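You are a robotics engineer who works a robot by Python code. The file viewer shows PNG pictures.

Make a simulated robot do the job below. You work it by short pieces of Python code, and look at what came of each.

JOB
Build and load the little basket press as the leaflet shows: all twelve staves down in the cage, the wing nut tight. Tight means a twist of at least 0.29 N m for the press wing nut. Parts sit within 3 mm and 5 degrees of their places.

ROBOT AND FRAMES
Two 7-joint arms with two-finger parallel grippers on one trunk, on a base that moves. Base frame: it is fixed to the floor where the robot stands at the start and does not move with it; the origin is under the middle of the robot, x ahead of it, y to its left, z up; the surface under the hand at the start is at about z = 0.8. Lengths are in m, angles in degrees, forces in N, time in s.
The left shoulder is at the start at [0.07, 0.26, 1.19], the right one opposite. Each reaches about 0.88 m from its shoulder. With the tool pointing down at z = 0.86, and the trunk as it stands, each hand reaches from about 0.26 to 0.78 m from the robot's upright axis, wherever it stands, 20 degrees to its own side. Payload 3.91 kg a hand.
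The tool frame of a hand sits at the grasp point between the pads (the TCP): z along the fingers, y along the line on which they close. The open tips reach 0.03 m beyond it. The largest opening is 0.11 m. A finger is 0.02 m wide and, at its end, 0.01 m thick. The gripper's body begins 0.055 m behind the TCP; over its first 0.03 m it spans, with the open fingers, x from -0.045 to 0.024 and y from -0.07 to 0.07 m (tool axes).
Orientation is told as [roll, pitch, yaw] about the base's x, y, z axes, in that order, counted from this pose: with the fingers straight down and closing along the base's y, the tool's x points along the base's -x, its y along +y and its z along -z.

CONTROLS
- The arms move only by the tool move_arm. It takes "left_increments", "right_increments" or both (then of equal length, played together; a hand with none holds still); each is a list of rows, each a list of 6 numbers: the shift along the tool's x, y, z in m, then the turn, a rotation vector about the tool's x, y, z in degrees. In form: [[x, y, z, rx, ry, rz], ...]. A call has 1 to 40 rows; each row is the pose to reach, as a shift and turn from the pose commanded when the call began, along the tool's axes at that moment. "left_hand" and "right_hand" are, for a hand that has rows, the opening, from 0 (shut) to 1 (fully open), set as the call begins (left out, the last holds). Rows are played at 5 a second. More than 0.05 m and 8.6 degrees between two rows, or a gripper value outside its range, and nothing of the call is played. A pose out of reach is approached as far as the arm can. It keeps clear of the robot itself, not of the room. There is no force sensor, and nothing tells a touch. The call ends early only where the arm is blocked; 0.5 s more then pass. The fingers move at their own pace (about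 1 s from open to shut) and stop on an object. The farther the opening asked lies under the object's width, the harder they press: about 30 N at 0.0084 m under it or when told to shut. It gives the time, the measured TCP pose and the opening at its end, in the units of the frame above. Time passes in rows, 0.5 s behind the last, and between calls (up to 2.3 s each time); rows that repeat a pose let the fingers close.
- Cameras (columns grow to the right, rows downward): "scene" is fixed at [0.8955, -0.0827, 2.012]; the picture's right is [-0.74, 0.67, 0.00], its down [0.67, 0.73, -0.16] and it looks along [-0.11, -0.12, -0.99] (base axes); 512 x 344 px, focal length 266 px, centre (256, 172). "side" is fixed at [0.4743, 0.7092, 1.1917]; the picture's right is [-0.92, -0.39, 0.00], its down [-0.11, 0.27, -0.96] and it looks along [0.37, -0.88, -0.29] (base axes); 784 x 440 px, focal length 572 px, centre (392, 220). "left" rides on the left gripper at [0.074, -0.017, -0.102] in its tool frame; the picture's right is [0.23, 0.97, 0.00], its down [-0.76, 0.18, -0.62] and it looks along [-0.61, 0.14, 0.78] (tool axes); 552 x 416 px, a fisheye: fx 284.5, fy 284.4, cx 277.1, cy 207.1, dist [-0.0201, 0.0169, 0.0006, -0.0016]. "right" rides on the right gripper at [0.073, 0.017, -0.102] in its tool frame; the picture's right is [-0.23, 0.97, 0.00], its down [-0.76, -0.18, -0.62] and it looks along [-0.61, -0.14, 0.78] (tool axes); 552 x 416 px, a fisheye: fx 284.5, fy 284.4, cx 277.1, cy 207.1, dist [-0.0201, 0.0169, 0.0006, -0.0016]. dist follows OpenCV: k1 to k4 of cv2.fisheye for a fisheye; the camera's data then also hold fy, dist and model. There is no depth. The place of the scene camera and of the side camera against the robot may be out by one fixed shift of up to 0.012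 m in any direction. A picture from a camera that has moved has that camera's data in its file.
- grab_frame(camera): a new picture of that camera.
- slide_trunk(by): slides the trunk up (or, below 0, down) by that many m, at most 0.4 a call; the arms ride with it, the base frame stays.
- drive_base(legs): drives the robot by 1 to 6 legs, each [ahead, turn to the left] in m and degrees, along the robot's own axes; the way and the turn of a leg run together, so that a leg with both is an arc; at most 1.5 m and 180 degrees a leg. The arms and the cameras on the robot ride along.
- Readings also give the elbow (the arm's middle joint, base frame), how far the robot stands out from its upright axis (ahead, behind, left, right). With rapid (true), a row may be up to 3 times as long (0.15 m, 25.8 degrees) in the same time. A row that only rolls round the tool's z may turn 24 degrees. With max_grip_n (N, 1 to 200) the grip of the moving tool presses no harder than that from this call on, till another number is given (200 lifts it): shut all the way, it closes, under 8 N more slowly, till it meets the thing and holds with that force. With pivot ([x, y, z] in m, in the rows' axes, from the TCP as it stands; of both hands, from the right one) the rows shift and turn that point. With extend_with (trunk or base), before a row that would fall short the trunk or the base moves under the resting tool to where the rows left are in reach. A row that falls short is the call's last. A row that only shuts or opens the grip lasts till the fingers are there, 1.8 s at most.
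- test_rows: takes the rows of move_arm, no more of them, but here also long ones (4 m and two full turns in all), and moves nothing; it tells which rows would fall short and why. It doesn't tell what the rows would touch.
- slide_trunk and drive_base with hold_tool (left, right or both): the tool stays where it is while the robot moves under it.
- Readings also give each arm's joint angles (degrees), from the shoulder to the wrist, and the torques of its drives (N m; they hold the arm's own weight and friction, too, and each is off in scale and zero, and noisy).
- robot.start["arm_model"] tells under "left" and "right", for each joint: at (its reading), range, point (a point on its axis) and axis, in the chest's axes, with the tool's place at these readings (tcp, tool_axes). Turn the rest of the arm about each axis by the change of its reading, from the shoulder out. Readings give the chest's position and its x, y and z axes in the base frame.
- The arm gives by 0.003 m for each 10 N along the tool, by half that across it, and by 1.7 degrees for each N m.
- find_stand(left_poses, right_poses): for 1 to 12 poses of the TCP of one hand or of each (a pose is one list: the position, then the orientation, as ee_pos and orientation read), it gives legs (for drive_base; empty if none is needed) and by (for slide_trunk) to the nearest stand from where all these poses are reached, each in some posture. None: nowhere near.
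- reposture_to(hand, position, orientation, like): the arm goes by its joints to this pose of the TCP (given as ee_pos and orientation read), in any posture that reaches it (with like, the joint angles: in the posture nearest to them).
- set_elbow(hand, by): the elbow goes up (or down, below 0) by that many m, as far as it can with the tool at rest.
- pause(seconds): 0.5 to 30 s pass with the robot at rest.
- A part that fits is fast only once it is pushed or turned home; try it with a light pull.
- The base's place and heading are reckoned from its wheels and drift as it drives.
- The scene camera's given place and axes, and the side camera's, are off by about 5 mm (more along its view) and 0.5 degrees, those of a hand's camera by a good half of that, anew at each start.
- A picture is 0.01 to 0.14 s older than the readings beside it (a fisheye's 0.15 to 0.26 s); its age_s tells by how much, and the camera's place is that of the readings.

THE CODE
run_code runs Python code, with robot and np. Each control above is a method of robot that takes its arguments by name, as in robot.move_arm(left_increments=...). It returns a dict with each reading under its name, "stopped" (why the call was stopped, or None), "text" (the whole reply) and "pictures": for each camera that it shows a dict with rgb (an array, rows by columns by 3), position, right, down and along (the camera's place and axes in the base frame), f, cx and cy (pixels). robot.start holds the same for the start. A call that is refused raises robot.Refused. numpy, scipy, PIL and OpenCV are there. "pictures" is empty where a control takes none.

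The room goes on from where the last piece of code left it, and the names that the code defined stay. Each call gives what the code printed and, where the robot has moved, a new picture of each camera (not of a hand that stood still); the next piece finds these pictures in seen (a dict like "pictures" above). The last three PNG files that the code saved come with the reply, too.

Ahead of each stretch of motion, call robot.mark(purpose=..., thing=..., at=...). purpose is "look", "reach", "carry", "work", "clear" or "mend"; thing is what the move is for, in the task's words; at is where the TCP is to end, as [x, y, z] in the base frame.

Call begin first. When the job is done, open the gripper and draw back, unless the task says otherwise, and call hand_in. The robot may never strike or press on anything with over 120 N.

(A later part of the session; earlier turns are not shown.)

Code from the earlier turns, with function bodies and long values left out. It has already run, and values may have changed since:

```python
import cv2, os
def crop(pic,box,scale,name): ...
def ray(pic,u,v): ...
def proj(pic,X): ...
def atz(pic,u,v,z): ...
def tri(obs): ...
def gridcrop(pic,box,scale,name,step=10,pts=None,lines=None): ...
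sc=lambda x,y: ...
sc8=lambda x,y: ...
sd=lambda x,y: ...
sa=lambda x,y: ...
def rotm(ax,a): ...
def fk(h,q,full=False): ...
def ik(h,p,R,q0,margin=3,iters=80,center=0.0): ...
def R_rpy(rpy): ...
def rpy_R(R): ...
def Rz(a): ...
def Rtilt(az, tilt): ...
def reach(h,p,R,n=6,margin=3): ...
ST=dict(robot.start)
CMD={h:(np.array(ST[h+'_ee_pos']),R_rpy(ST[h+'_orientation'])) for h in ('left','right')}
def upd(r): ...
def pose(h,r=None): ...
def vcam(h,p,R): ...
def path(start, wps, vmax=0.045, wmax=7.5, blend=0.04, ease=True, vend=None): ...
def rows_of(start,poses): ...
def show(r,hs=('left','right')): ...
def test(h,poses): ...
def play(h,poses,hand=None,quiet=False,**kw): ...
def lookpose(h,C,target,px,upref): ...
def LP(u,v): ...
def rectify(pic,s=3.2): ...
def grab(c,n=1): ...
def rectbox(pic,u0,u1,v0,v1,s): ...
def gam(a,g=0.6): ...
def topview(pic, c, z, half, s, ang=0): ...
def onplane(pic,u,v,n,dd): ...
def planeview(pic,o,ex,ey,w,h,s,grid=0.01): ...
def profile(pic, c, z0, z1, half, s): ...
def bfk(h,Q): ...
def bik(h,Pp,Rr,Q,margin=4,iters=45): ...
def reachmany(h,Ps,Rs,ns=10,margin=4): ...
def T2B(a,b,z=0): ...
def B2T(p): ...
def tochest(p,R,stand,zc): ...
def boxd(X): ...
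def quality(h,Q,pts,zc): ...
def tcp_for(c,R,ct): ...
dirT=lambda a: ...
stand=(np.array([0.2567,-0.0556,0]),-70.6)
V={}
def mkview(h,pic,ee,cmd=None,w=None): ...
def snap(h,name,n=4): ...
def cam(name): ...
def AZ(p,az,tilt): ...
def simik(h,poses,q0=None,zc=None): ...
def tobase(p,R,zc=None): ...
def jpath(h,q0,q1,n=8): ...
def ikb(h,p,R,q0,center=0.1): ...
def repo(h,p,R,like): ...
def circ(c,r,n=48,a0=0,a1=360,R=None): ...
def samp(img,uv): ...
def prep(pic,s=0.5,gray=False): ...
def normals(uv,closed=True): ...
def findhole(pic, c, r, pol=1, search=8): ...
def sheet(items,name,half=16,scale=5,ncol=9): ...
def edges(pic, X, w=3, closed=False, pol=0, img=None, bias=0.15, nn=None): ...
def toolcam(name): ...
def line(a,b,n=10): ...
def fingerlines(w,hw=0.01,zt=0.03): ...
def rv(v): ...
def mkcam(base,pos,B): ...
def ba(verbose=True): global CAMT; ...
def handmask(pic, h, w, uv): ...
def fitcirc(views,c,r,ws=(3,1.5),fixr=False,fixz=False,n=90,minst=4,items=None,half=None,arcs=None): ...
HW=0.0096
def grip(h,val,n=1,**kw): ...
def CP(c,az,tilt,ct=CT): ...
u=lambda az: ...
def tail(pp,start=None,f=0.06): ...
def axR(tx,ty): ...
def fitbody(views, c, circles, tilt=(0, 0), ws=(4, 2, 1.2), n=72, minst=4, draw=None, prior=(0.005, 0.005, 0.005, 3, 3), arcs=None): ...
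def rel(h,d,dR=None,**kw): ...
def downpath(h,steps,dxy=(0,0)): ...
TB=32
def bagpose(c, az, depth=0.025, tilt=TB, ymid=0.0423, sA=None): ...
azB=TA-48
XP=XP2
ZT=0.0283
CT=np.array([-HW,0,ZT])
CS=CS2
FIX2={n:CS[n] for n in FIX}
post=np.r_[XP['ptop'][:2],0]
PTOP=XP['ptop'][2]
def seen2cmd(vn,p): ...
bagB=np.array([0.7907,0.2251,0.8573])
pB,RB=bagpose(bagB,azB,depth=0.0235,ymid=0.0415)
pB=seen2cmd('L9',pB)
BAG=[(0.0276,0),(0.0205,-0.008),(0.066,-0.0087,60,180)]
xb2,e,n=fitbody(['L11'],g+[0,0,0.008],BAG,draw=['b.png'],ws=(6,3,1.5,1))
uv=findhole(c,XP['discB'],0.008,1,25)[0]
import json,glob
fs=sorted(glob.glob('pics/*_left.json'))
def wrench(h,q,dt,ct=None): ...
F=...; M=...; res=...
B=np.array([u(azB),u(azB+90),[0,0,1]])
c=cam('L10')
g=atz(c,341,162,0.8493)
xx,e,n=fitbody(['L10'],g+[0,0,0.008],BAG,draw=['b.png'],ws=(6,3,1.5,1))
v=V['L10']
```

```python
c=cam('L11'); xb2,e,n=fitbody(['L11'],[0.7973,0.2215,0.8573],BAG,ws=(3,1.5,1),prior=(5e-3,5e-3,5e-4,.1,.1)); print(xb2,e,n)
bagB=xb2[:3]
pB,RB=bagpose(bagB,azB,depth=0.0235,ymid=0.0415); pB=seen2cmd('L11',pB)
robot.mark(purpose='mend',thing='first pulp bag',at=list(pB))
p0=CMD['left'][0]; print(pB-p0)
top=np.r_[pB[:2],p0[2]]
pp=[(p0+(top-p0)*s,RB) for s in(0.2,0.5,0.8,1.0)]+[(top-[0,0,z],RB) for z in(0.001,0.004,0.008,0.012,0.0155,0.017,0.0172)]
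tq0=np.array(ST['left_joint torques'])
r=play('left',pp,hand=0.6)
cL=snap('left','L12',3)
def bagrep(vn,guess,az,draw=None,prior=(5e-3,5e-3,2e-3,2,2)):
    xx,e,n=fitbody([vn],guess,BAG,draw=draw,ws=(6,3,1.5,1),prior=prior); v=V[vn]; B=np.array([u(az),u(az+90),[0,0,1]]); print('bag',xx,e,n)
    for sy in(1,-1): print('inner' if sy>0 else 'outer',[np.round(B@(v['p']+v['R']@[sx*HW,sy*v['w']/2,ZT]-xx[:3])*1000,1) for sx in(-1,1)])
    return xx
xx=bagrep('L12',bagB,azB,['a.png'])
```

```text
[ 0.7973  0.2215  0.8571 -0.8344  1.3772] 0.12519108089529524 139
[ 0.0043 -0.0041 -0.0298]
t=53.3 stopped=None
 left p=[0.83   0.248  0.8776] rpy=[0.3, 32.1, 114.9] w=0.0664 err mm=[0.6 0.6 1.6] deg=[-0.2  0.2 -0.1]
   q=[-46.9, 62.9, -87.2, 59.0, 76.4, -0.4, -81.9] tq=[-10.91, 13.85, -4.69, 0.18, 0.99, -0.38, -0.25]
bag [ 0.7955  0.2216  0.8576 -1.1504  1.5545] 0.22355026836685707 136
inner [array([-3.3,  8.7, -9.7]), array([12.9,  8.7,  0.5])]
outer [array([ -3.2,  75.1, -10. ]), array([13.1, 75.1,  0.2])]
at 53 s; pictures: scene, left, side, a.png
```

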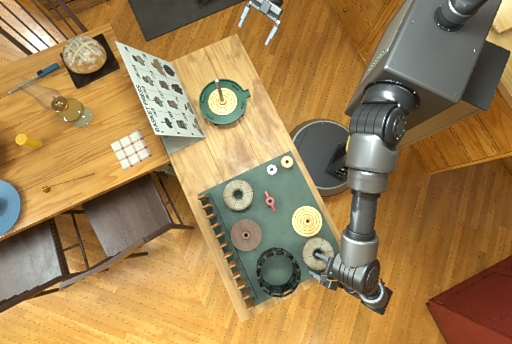

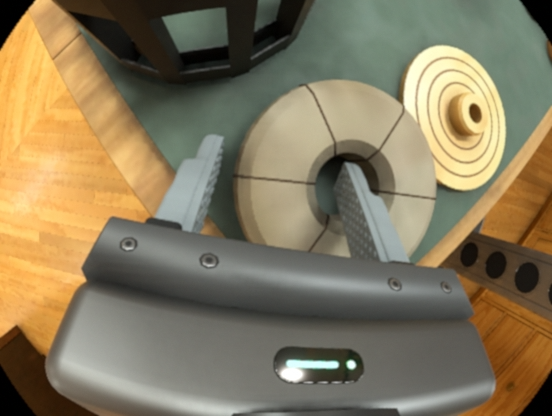

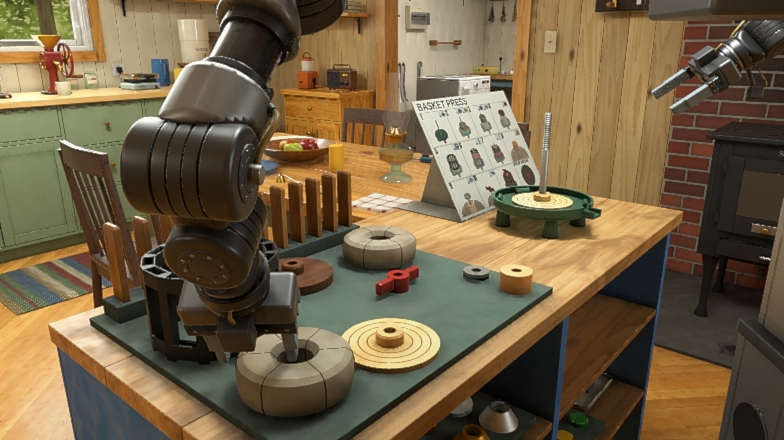

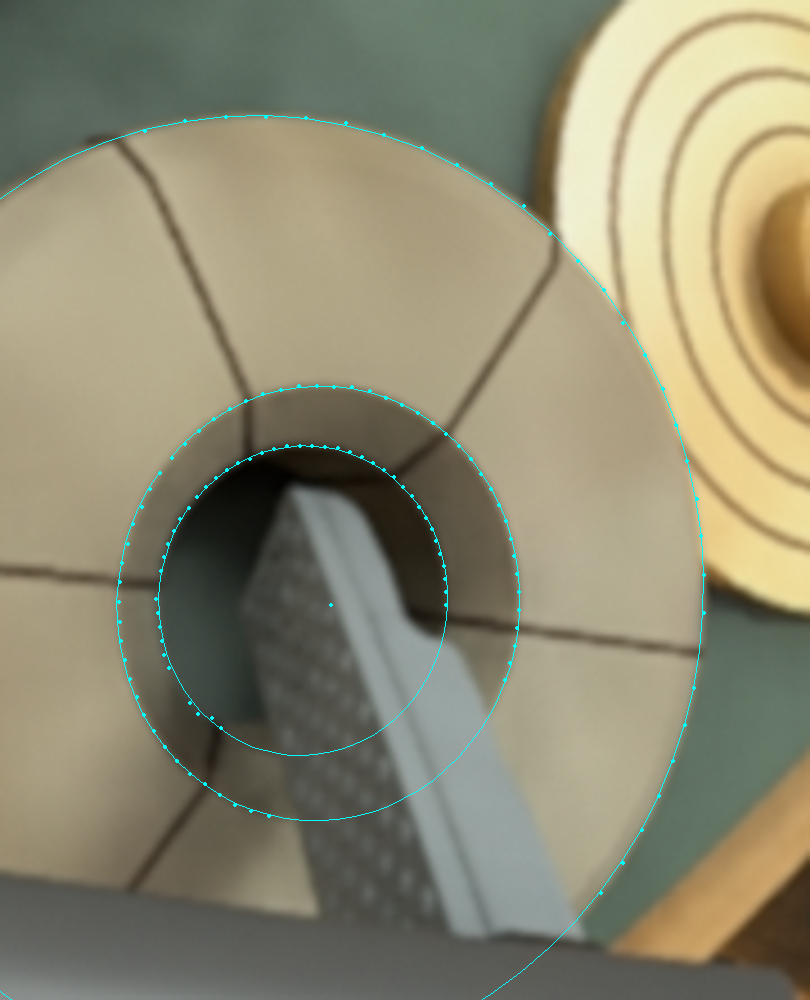

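```python
r=play('left',downpath('left',[.003,.004,.0035,.002,.0008,.0002]))
cL=snap('left','L13',3)
xx=bagrep('L13',xx[:3],azB,['a.png'])
```

```text
t=55.0 stopped=None
 left p=[0.8301 0.2466 0.8625] rpy=[0.3, 32.1, 114.9] w=0.0664 err mm=[ 0.7 -0.8 -0. ] deg=[-0.2  0.2 -0.1]
   q=[-46.0, 60.9, -86.5, 55.6, 74.9, 0.5, -80.7] tq=[-11.44, 12.96, -4.0, -0.54, 1.01, -0.31, -0.12]
bag [ 0.7963  0.2205  0.8573 -1.3225  1.457 ] 0.1537601217698081 141
inner [array([ -4. ,   8. , -23.5]), array([ 12.3,   8. , -13.3])]
outer [array([ -3.8,  74.4, -23.9]), array([ 12.5,  74.4, -13.7])]
at 55 s; pictures: scene, left, side, a.png
```

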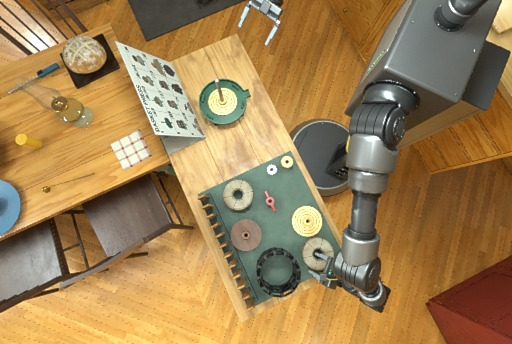

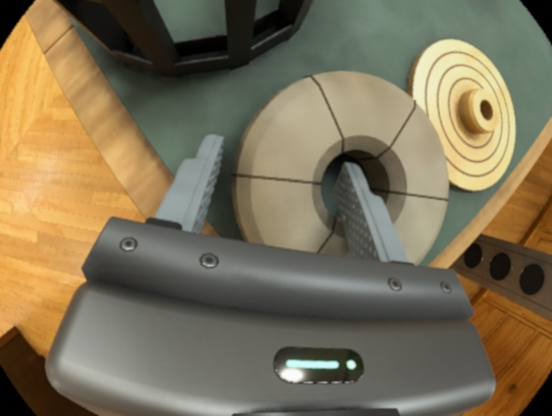

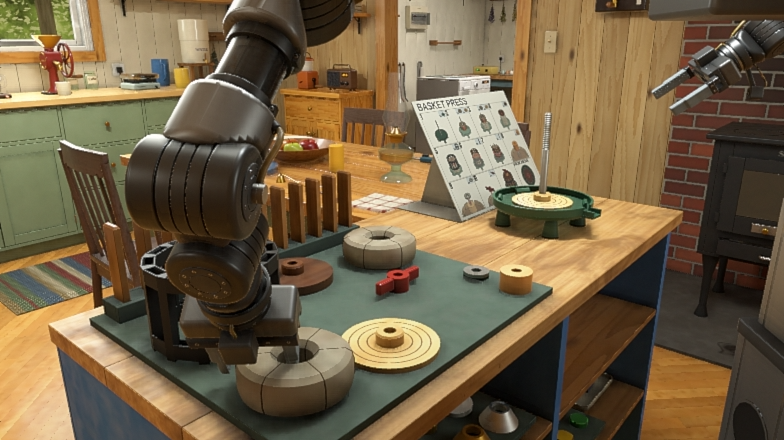

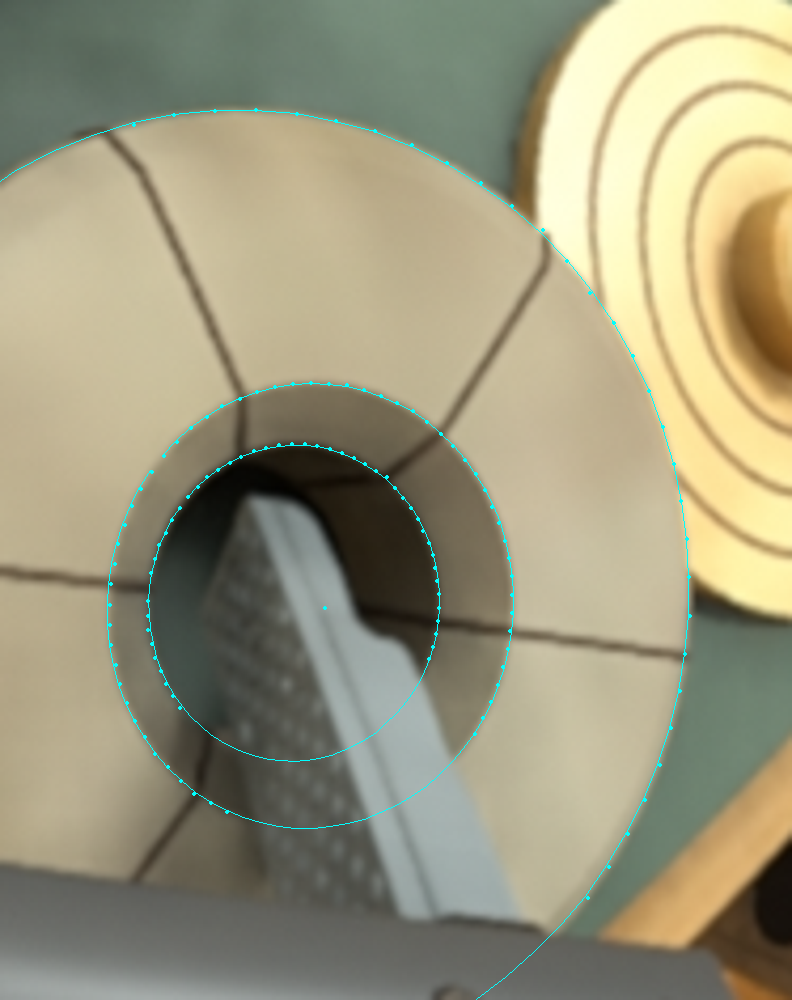

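```python
r=grip('left',0.0,max_grip_n=18)
cL=snap('left','L14',3)
xx=bagrep('L14',xx[:3],azB,['a.png'])
```

```text
t=56.3 stopped=None
 left p=[0.8302 0.2462 0.8623] rpy=[0.5, 31.9, 114.7] w=0.0487 err mm=[ 0.8 -1.2 -0.2] deg=[-0.1  0.4 -0.4]
   q=[-45.8, 61.1, -86.6, 55.8, 74.6, 0.5, -80.8] tq=[-11.0, 13.32, -3.82, 0.17, 1.48, -0.52, -0.28]
bag [ 0.7976  0.2208  0.857  -1.5269  1.4731] 0.13875610246333536 125
inner [array([ -3.8,  15.4, -23.4]), array([ 12.5,  15.4, -13.3])]
outer [array([ -3.5,  64.1, -23.7]), array([ 12.8,  64.1, -13.6])]
at 56 s; pictures: scene, left, side, a.png
```

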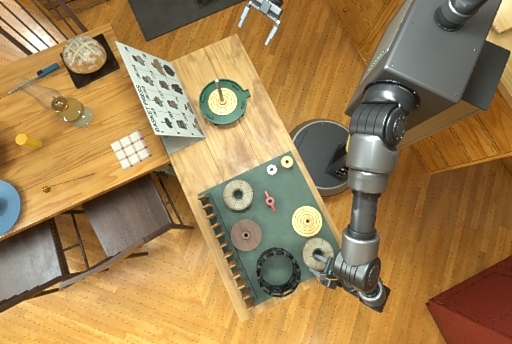

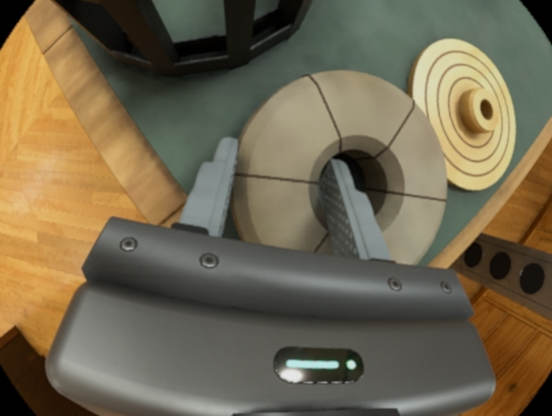

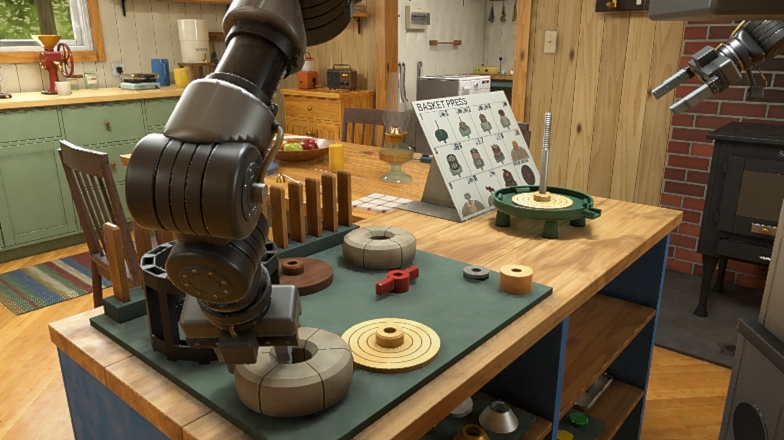

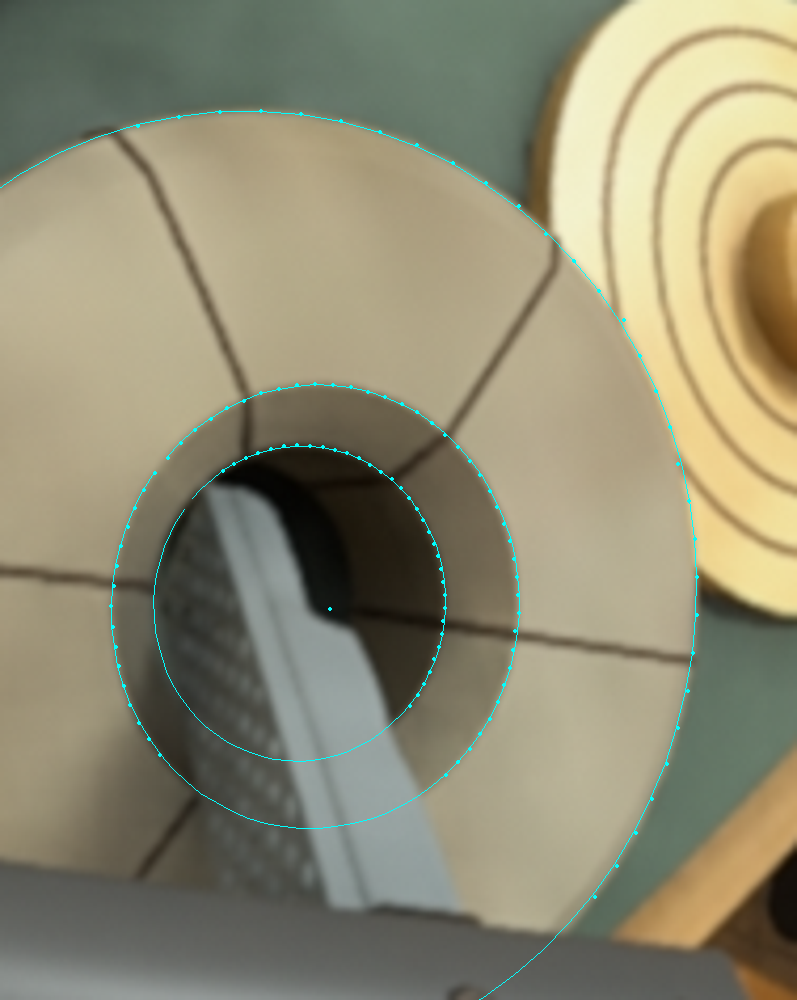

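```python
robot.mark(purpose='carry',thing='first pulp bag',at=list(bagpose(post+[0,0,0.905],-105)[0]))
r=play('left',downpath('left',[-.003,-.007,-.01,-.007,-.0027,-.0003]))
cL=snap('left','L15',3)
xx=bagrep('L15',xx[:3]+[0,0,0.03],azB,['a.png'])
print(wrench('left',ST['left_joint angles'],np.array(ST['left_joint torques'])-[-10.8,13.0,-4.7,0.2,1.02,-0.32,-0.2]))
```

```text
t=58.6 stopped=None
 left p=[0.83   0.2492 0.8921] rpy=[0.2, 32.0, 114.8] w=0.0483 err mm=[ 0.6  1.8 -0.4] deg=[-0.1  0.2 -0.1]
   q=[-48.6, 65.1, -87.3, 62.9, 78.0, -1.1, -83.5] tq=[-12.26, 13.2, -4.94, -0.01, 2.1, -0.28, -0.08]
bag [ 0.7972  0.2229  0.8858 -1.5462  1.1326] 0.21917626210907137 121
inner [array([ -3.4,  16. , -23. ]), array([ 12.9,  16. , -12.9])]
outer [array([ -3.3,  64.3, -23.2]), array([ 13. ,  64.3, -13. ])]
(array([ 0.9861, -1.141 , -6.3639]), array([ 0.4662,  0.113 , -0.0732]), array([ 0.171 ,  0.6549, -0.078 ,  0.2832, -0.0195, -0.005 , -0.006 ]))
at 59 s; pictures: scene, left, side, a.png
```

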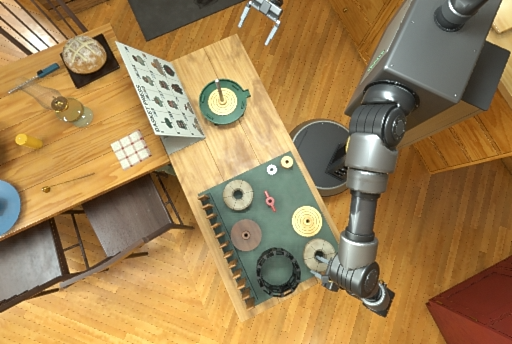

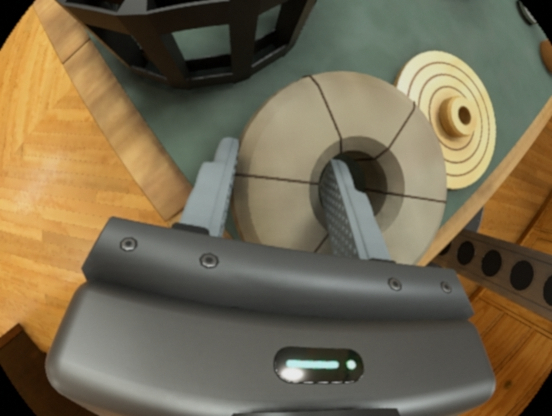

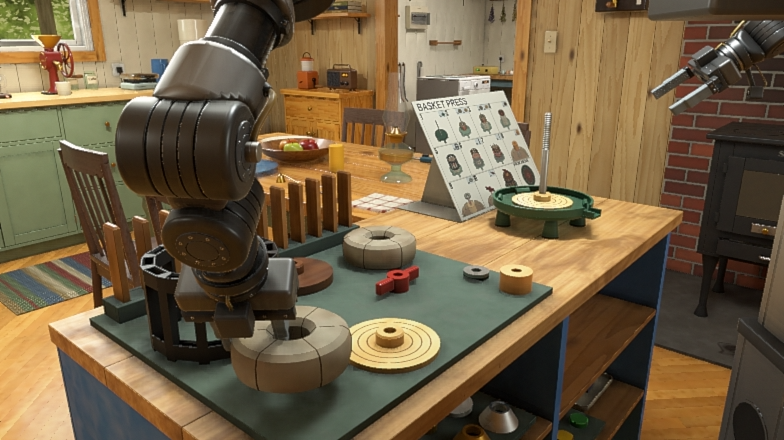

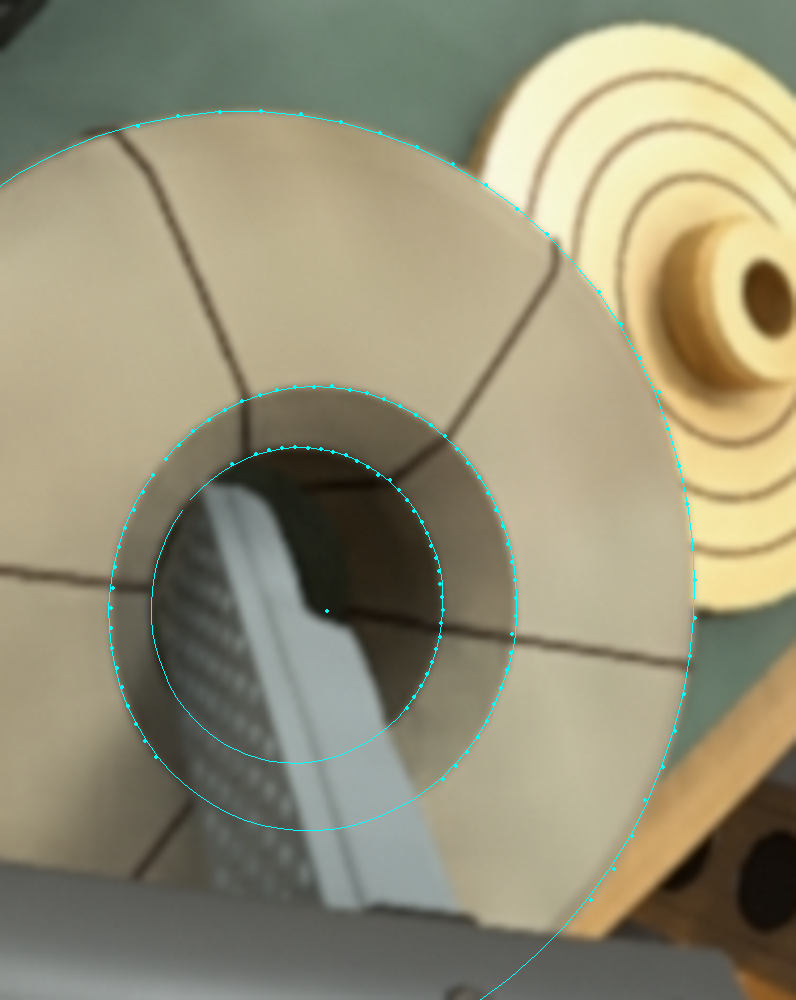

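```python
v=V['L15']; bagT=v['R'].T@(xx[:3]-v['p']); print(bagT)
azP=-105
def bagat(c,az): R=Rtilt(az,TB); return (np.array(c)-R@bagT,R)
postL=np.array([0.6362,-0.5594,0])
offB=-0.002*u(azP)+0.008*u(azP+90)
wps=[bagat([0.78,0.18,0.955],azB-3),bagat([0.79,0.02,1.0],-80),bagat([0.78,-0.2,1.04],-92),bagat([0.71,-0.40,1.11],-102),bagat(postL+offB+[0,0,PTOP+0.047+0.02],azP)]
pp=path(CMD['left'],wps,blend=0.06,vmax=0.036)
nxt=[bagat(postL+offB+[0,0,z],azP) for z in(1.0,0.905)]
tx=test('left',pp+nxt); print(len(pp),tx)
q=simik('left',pp[1::3]+nxt)
if 'every' in tx:
    r=play('left',tail(pp),hand=0.0,max_grip_n=25)
    cL=snap('left','L16',3); cR=snap('right','R16',3)
    v=V['L16']; xx=bagrep('L16',v['p']+v['R']@bagT,azP)
    gridcrop(cL,(280,110,420,240),8,'a.png',10,lines=[proj(cL,circ(postL+[0,0,PTOP],0.006))])
    gridcrop(cR,(190,120,400,260),6,'b.png',20)
```

```text
[0.0055 0.0402 0.0106]
27 left hand would fall short: row 27, 28, 29 (row 27: joint 1, 2 at its end (1 is at the shoulder); short by 0.008 m and 0.0 degrees; another posture of the arm reaches the last pose; with extend_with the robot looks for a place from which the rows are in reach)
[0.821 0.223 0.931] [-51.  72. -87.  79.  81.  -2. -93.] 0.0 elbow z 1.31
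[0.82  0.132 0.981] [ -38.   87.  -99.  103.   78.   -2. -108.] 0.0 elbow z 1.37
[0.826 0.03  1.006] [ -19.   99.  -99.  118.   59.   -3. -115.] 0.0 elbow z 1.44
[ 0.824 -0.074  1.026] [  -8.  106.  -85.  127.   35.  -10. -114.] 0.0 elbow z 1.48
[ 0.819 -0.177  1.045] [   1.  104.  -64.  129.    5.  -16. -104.] 0.0 elbow z 1.47
[ 0.793 -0.275  1.074] [  8.  91. -37. 130. -33. -20. -91.] 0.0 elbow z 1.39
[ 0.761 -0.37   1.106] [ 44.  72. -48. 125. -63. -20. -80.] 0.0 elbow z 1.32
[ 0.723 -0.468  1.12 ] [ 67.  58. -69. 114. -65. -20. -77.] 0.0 elbow z 1.33
[ 0.69  -0.551  1.124] [ 77.  46. -80. 100. -61. -18. -77.] 0.0 elbow z 1.35
[ 0.686 -0.56   1.006] [ 64.  42. -81.  89. -47. -22. -92.] 0.0 elbow z 1.27
[ 0.686 -0.56   0.911] [  54.   37.  -81.   76.  -35.  -19. -104.] 0.0 elbow z 1.22
at 59 s; pictures: scene, side
```

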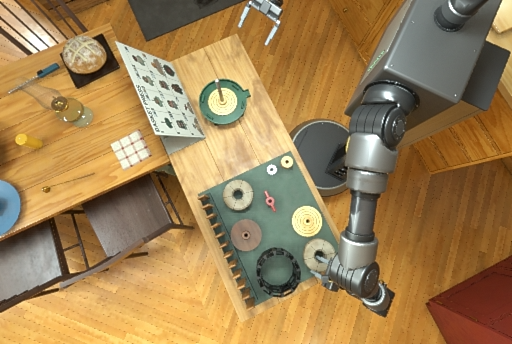

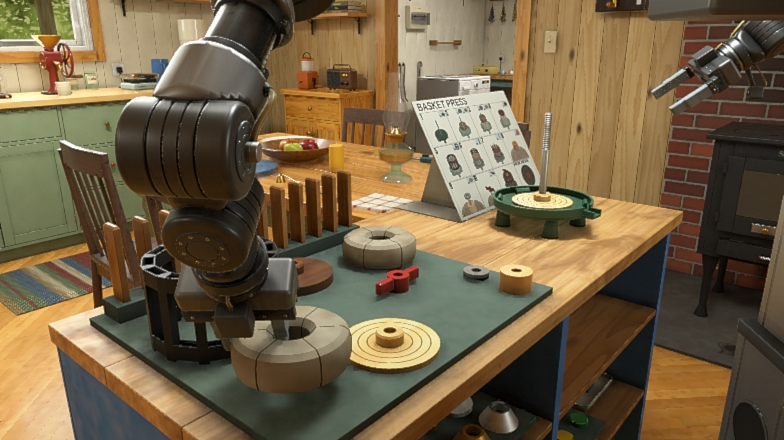

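```python
end=bagat(postL+offB+[0,0,PTOP+0.047+0.02],azP)
def simq(h,poses,center=0.0,q0=None):
    q=np.array(q0 if q0 is not None else ST[h+'_joint angles'],float); zc=ST['chest position'][2]; out=[]
    for p,R in poses:
        pc,Rc=tochest(p,R,stand,zc); q,e=ik(h,pc,Rc,q,margin=0.5,center=center); out.append(np.r_[q,e])
    return np.array(out)
cands={}
for nm,w in {'low':[bagat([0.775,0.18,0.935],azB-3),bagat([0.77,0.02,0.945],-80),bagat([0.76,-0.2,0.96],-92),bagat([0.70,-0.37,1.04],-102),bagat([0.68,-0.44,1.11],-104),end],
  'low2':[bagat([0.775,0.18,0.935],azB-3),bagat([0.74,0.02,0.94],-80),bagat([0.72,-0.2,0.95],-92),bagat([0.68,-0.37,1.04],-102),bagat([0.67,-0.44,1.11],-104),end],
  'low3':[bagat([0.775,0.18,0.935],azB-3),bagat([0.77,0.02,0.945],-75),bagat([0.76,-0.2,0.96],-80),bagat([0.70,-0.37,1.04],-92),bagat([0.68,-0.44,1.11],-100),end]}.items():
    pp=path(CMD['left'],w,blend=0.05,vmax=0.036); cands[nm]=pp
    print(nm,len(pp),test('left',pp+nxt)[:160]); print(simq('left',pp+nxt)[2::4].round())
```

```text
low 27 every row is in reach
[[ -46.   77.  -91.   89.   80.   -3. -101.    0.]
 [ -34.   90.  -85.  111.   60.   -6. -116.    0.]
 [ -21.   95.  -69.  121.   31.  -16. -116.    0.]
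 [  -4.   87.  -48.  123.  -10.  -23. -107.    0.]
 [  24.   69.  -39.  123.  -55.  -27.  -91.    0.]
 [  51.   51.  -42.  114.  -80.  -25.  -79.    0.]
 [  60.   38.  -47.   95.  -81.  -28.  -86.    0.]]
low2 27 every row is in reach
[[ -46.   77.  -91.   89.   80.   -3. -102.    0.]
 [ -34.   87.  -86.  114.   63.   -8. -121.    0.]
 [ -20.   91.  -72.  125.   35.  -20. -122.    0.]
 [  -0.   84.  -54.  127.   -7.  -30. -109.    0.]
 [  28.   69.  -46.  126.  -53.  -30.  -88.    0.]
 [  53.   52.  -47.  115.  -78.  -25.  -77.    0.]
 [  61.   39.  -51.   96.  -79.  -27.  -85.    0.]]
low3 27 every row is in reach
[[ -46.   77.  -91.   89.   80.   -3. -101.    0.]
 [ -34.   89.  -85.  113.   62.   -9. -114.    0.]
 [ -21.   93.  -70.  124.   35.  -23. -113.    0.]
 [  -3.   86.  -50.  127.   -7.  -34.  -99.    0.]
 [  27.   68.  -42.  127.  -57.  -35.  -79.    0.]
 [  52.   51.  -44.  115.  -81.  -27.  -75.    0.]
 [  60.   38.  -48.   96.  -80.  -28.  -85.    0.]]
at 59 s; pictures: scene, side
```

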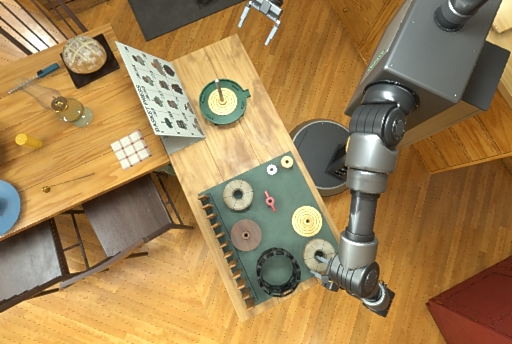

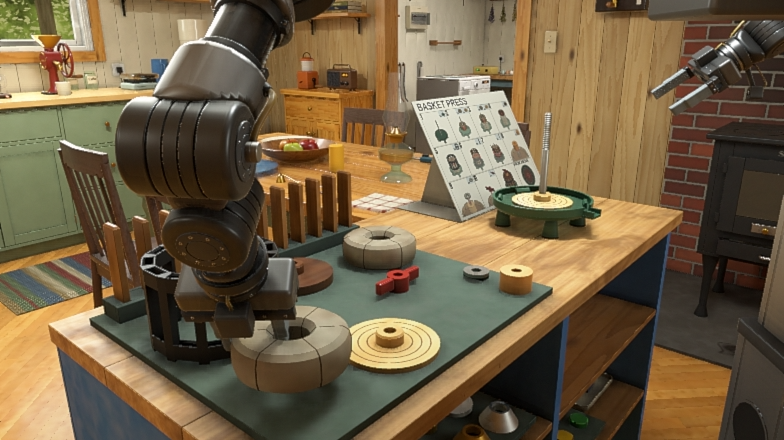

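```python
end=bagat(postL+offB+[0,0,PTOP+0.047+0.022],azP)
w=[bagat([0.775,0.18,0.935],azB-3),bagat([0.74,0.02,0.94],-80),bagat([0.72,-0.2,0.95],-92),bagat([0.68,-0.36,1.04],-102),bagat([0.67,-0.44,1.125],-104),end]
pp=path(CMD['left'],w,blend=0.05,vmax=0.036)
tx=test('left',pp+nxt); print(len(pp),tx)
if 'every' in tx:
    r=play('left',tail(pp),hand=0.0,max_grip_n=25)
    cL=snap('left','L16',3); cR=snap('right','R16',3)
    v=V['L16']; xx=bagrep('L16',v['p']+v['R']@bagT,azP)
    gridcrop(cL,(280,110,420,240),8,'a.png',10,lines=[proj(cL,circ(postL+[0,0,PTOP],0.006))])
    gridcrop(cR,(190,120,400,260),6,'b.png',20)
```

```text
27 every row is in reach
t=65.1 stopped=None
 left p=[ 0.6863 -0.5603  1.1254] rpy=[-0.2, 32.0, 74.8] w=0.0481 err mm=[ 0.3 -0.3 -0.7] deg=[-0.  -0.2 -0.1]
   q=[69.9, 42.2, -65.2, 97.6, -70.4, -21.3, -80.9] tq=[22.83, 2.31, 10.29, 3.2, 1.94, -0.25, -0.06]
bag [ 0.6446 -0.5593  1.1191 -0.4237  1.9205] 0.13922563054709977 122
inner [array([ -3.6,  16.2, -22.7]), array([ 12.7,  16.2, -12.5])]
outer [array([ -3.5,  64.3, -22.6]), array([ 12.8,  64.3, -12.4])]
at 65 s; pictures: scene, left, side, a.png, b.png
```

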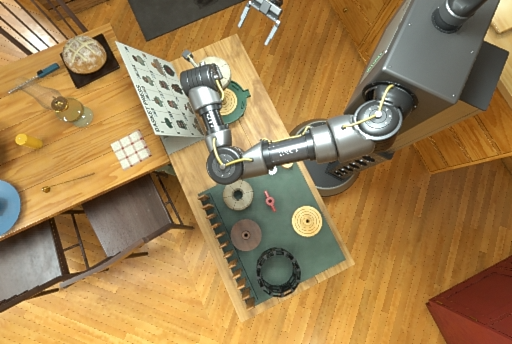

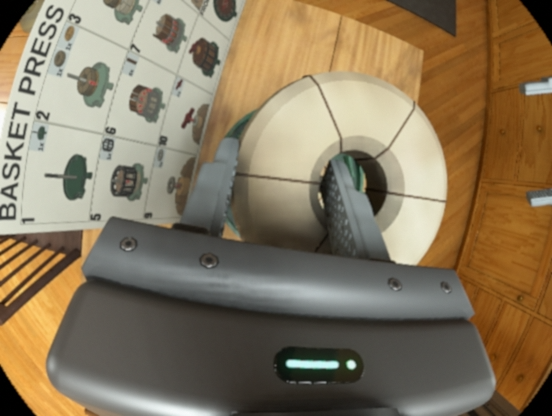

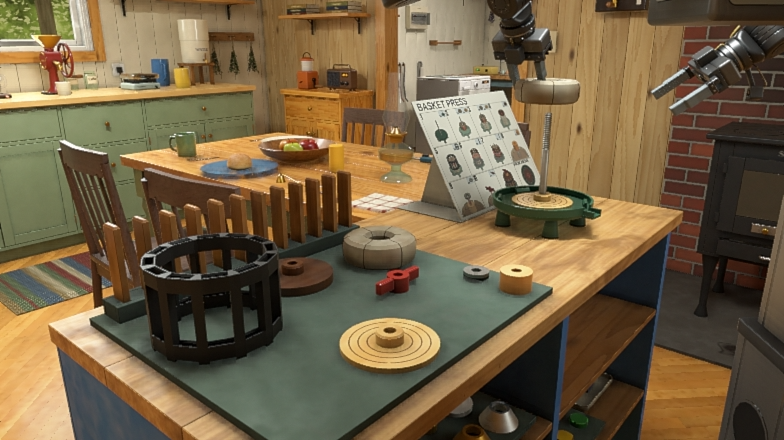

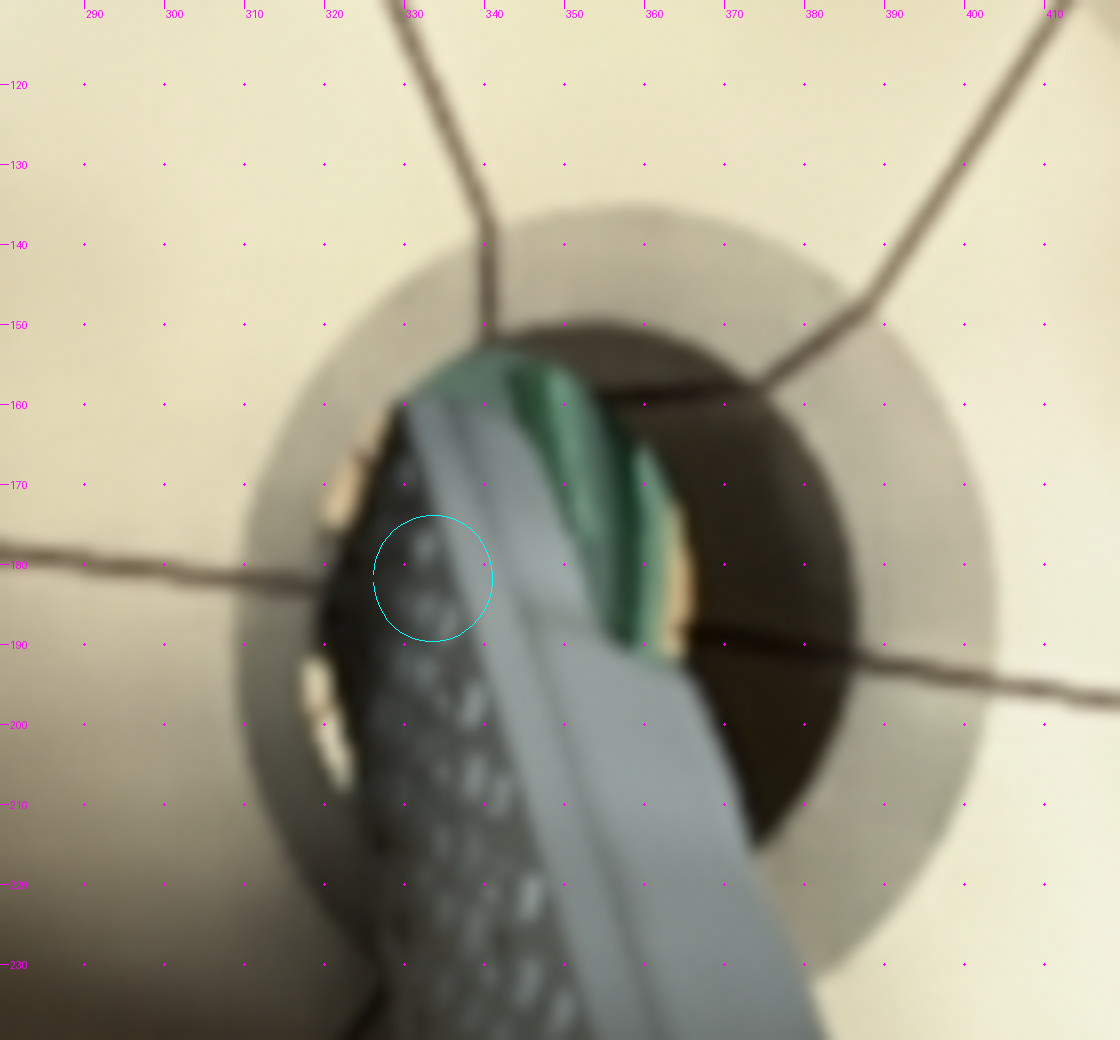

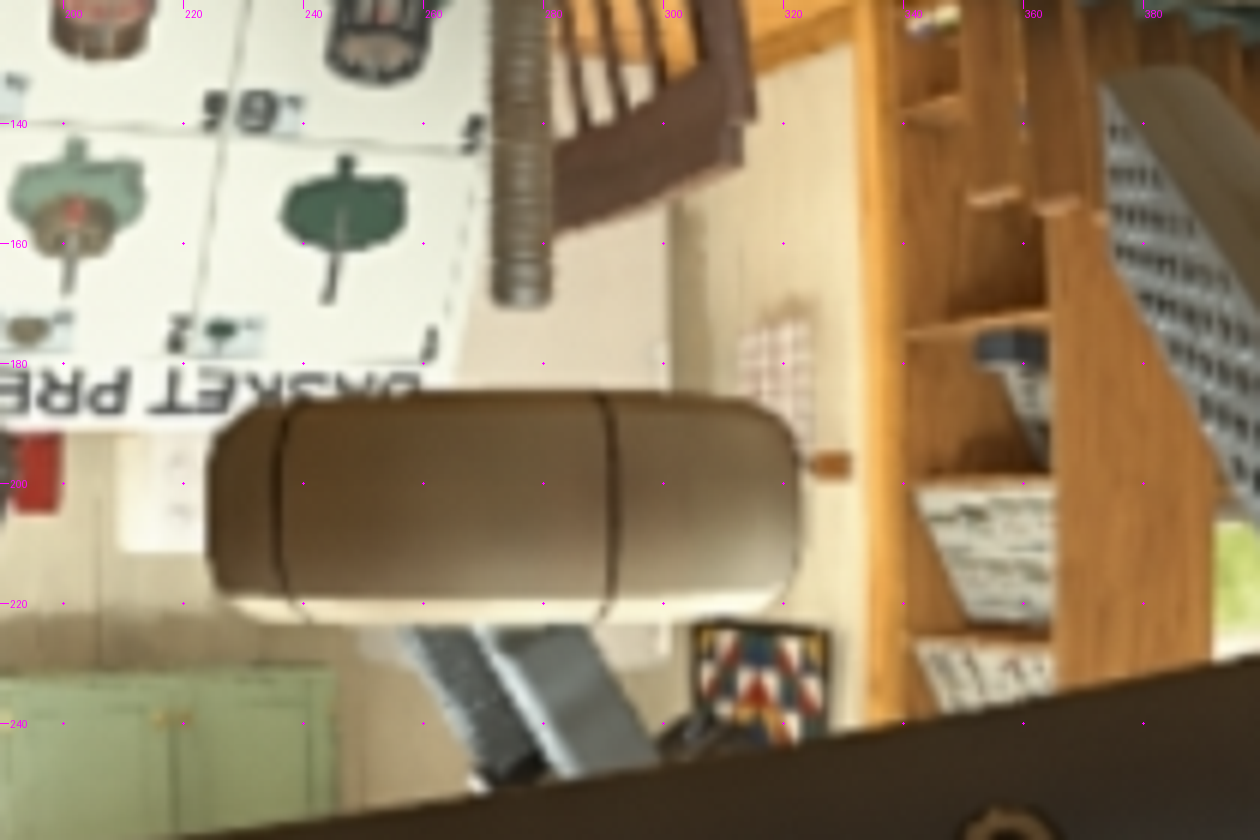

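```python
def centre_lat(pic,c,rr,z0,z1,w=4,n=8):
    # lateral offset (m) of an upright cylinder's silhouette from axis c, along the picture-plane normal direction
    d=np.r_[(np.array(c[:2])-pic['position'][:2]),0]; D=np.linalg.norm(d); d/=D; ex=np.array([-d[1],d[0],0]); out=[]
    for s in(-1,1):
        X=line(np.r_[c[:2],z0]+s*rr*ex,np.r_[c[:2],z1]+s*rr*ex,n); q,nn,st=edges(pic,X,w)
        out.append(np.median([(onplane(pic,*a,d,d@np.r_[c[:2],0])-np.r_[c[:2],0])@ex for a in q]))
    return np.mean(out),(out[1]-out[0])/2,ex
def fixcam(n,k=4): FIX2[n]=dict(CS[n],rgb=grab(n,k)['rgb']); return FIX2[n]
sdp=fixcam('side')
A=[];b=[]
for pic in(cR,sdp):
    o1,r1,ex=centre_lat(pic,post,0.007,1.0,1.04,3); o2,r2,_=centre_lat(pic,post,0.0665,1.087,1.103,6); print(o1,r1,o2,r2,ex)
    A.append(ex[:2]);b.append(o2-o1)
dd=np.linalg.solve(A,b); print('bag - post',dd,'fwd,left',dd@u(azP)[:2],dd@u(azP+90)[:2])
gridcrop(sdp,(500,60,600,135),10,'a.png',10)
```

```text
-0.0007619397687962598 0.006917429448615787 -0.0053809481310006305 0.06715924658485237 [-0.1483  0.9889  0.    ]
-0.002092067247868238 0.005887036483705031 0.009015710990240459 0.06971027053696319 [0.9913 0.1319 0.    ]
bag - post [ 0.0116 -0.0029] fwd,left -0.0001694955130378597 0.011959349842314473
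at 65 s; pictures: a.png
```

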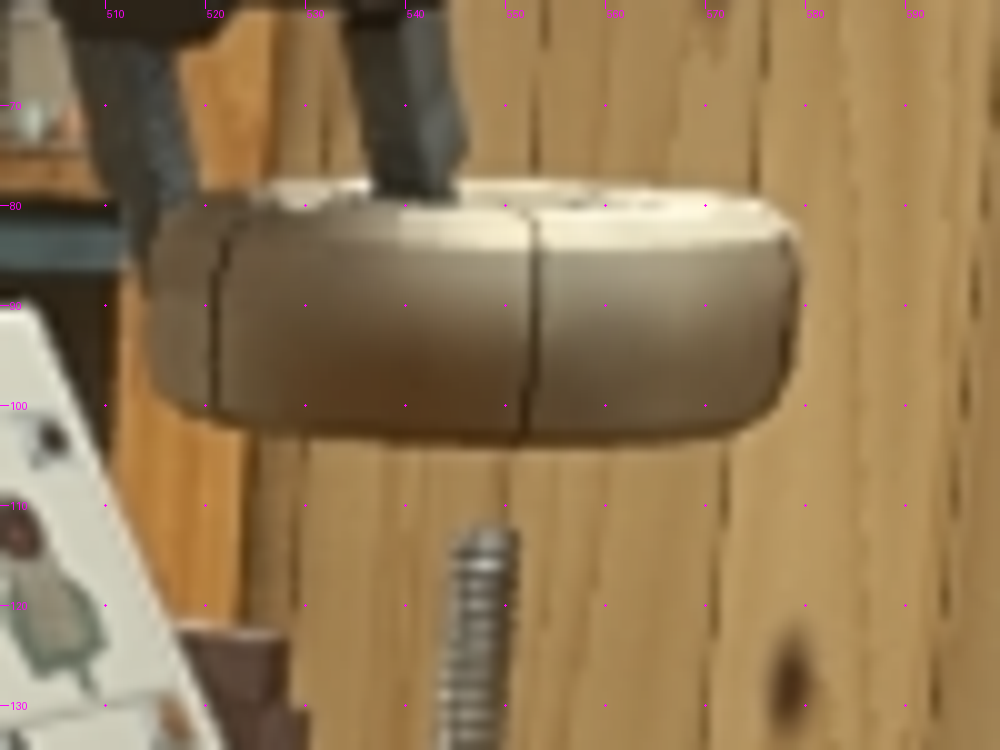

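```python
p0,R_=CMD['left']; dd=-0.003*u(azP)+0.001*u(azP+90)
zs=np.cumsum([.004,.008,.01,.012,.012,.012,.012,.012,.012,.01,.005,.001,.0002])
pp=[(p0+dd*min(1,(i+1)/2)-[0,0,z],R_) for i,z in enumerate(zs)]
r=play('left',pp)
cL=snap('left','L17',3); cR=snap('right','R17',3)
v=V['L17']; xx=bagrep('L17',v['p']+v['R']@bagT,azP)
gridcrop(cL,(290,110,470,250),7,'a.png',10,lines=[proj(cL,circ(post+[0,0,PTOP],0.006)),proj(cL,circ(post+[0,0,xx[2]],0.007))])
gridcrop(cR,(190,80,400,240),6,'b.png',20)
```

```text
t=67.8 stopped=None
 left p=[ 0.6873 -0.559   1.0162] rpy=[-0.2, 32.0, 74.8] w=0.0481 err mm=[-0.4 -1.6  0.3] deg=[-0.  -0.2 -0.1]
   q=[58.5, 41.2, -68.3, 90.2, -54.7, -24.7, -94.8] tq=[22.21, 4.04, 9.06, 4.47, 1.93, 0.11, -0.12]
bag [ 0.6456 -0.5576  1.0098 -0.2476  1.6214] 0.1821830669647624 108
inner [array([ -3.6,  16.2, -23. ]), array([ 12.7,  16.2, -12.8])]
outer [array([ -3.5,  64.3, -22.9]), array([ 12.8,  64.3, -12.7])]
at 68 s; pictures: scene, left, side, a.png, b.png
```

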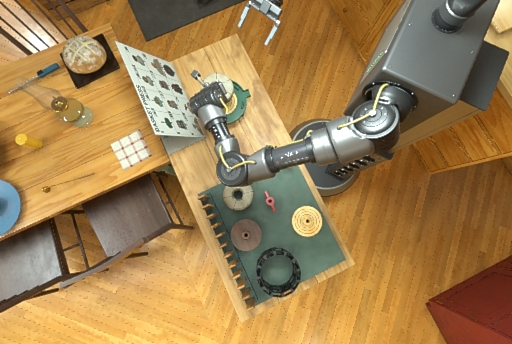

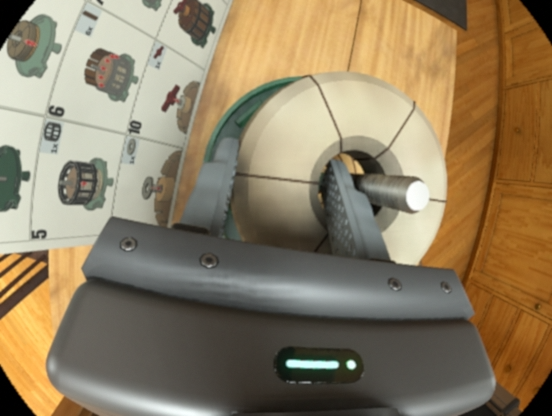

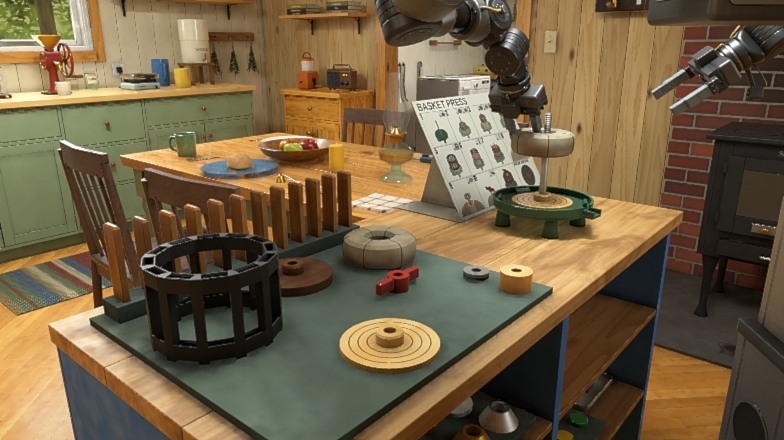

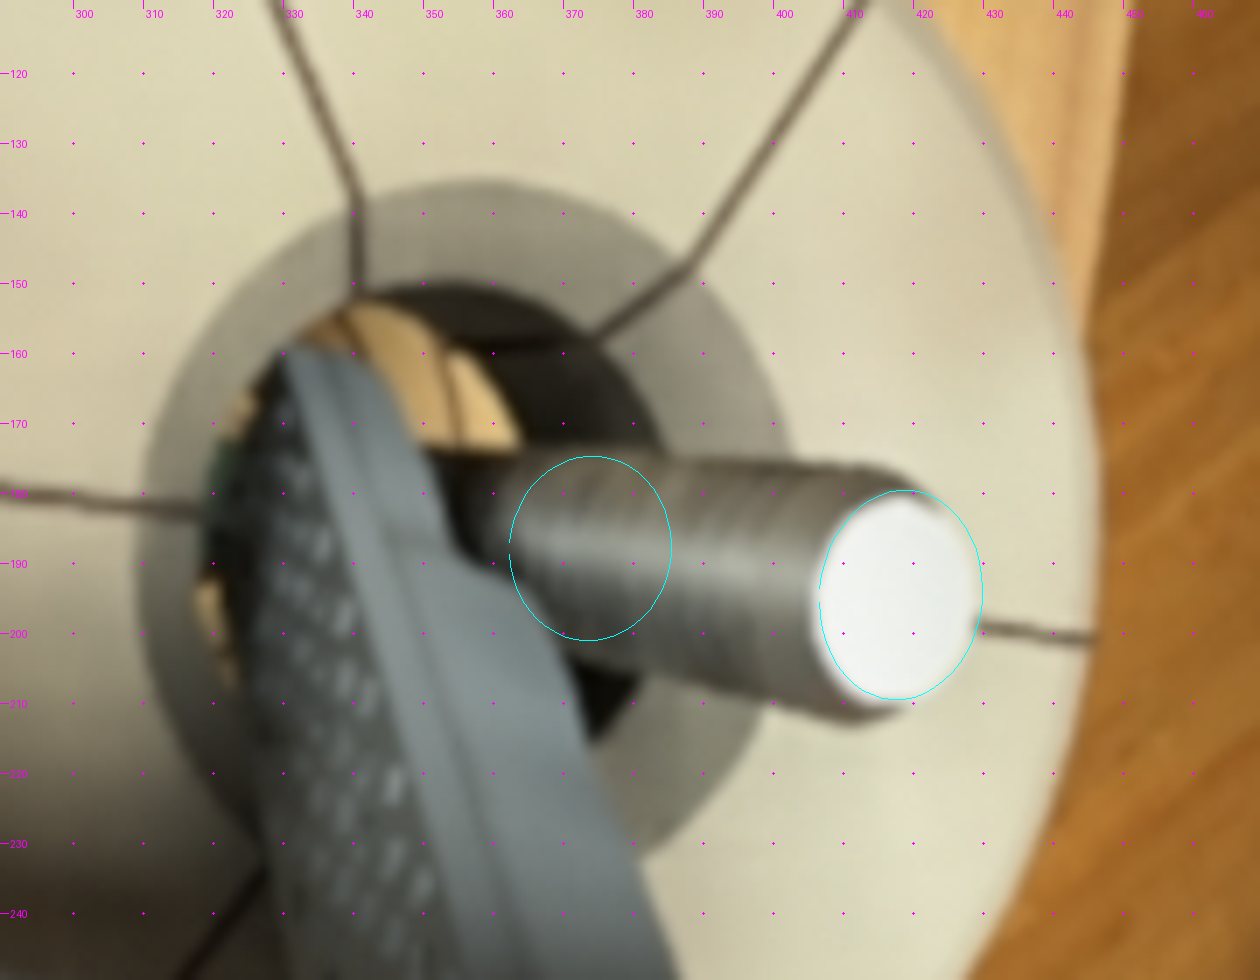

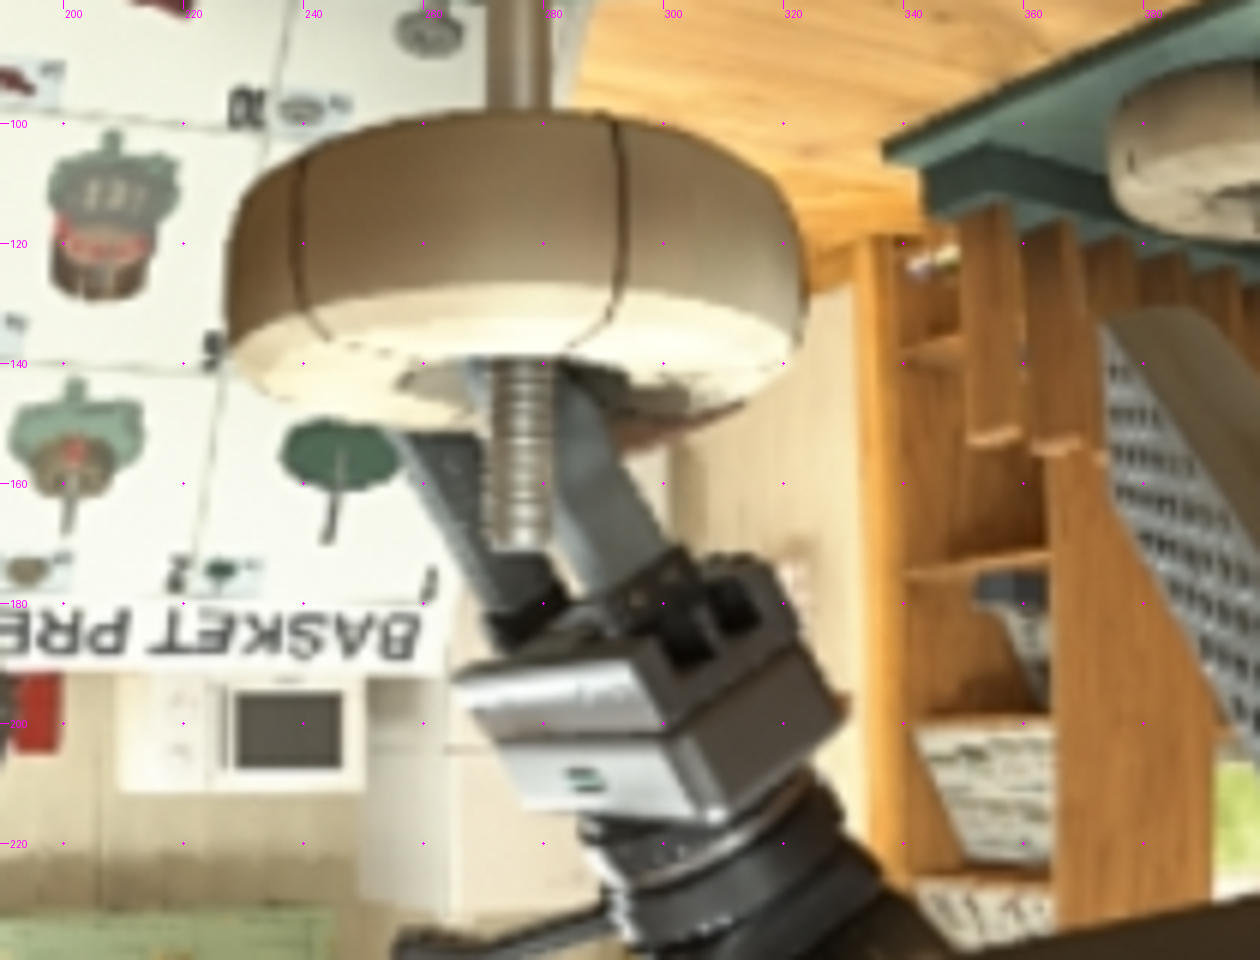

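```python
dd=-0.0017*u(azP+90)
r=play('left',downpath('left',[.006,.012,.016,.016,.015,.012,.008,.005,.0025,.0005],dd[:2]))
cL=snap('left','L18',3); cR=snap('right','R18',3)
v=V['L18']; xx=bagrep('L18',v['p']+v['R']@bagT,azP)
o1,r1,ex=centre_lat(cL,post,0.007,0.925,0.95,5); print(o1,r1,ex)
gridcrop(cL,(290,110,470,250),7,'a.png',10,lines=[proj(cL,circ(post+[0,0,xx[2]],0.007))])
gridcrop(cR,(190,0,400,150),6,'b.png',20)
```

```text
t=70.0 stopped=None
 left p=[ 0.6866 -0.5567  0.9223] rpy=[-0.2, 32.0, 74.8] w=0.0481 err mm=[ 0.5  0.3 -0.6] deg=[-0.  -0.2 -0.1]
   q=[50.8, 37.5, -71.8, 79.4, -40.8, -22.9, -106.8] tq=[21.42, 4.46, 8.56, 5.49, 1.84, 0.17, -0.05]
bag [ 0.6447 -0.5558  0.9154 -0.7001  1.9757] 0.17442007262229994 101
inner [array([ -3.5,  16.3, -22.7]), array([ 12.8,  16.3, -12.6])]
outer [array([ -3.4,  64.4, -22.7]), array([ 12.9,  64.4, -12.5])]
-0.0005975236881305551 0.008053006744609102 [-0.1631 -0.9866  0.    ]
at 70 s; pictures: scene, left, side, a.png, b.png
```

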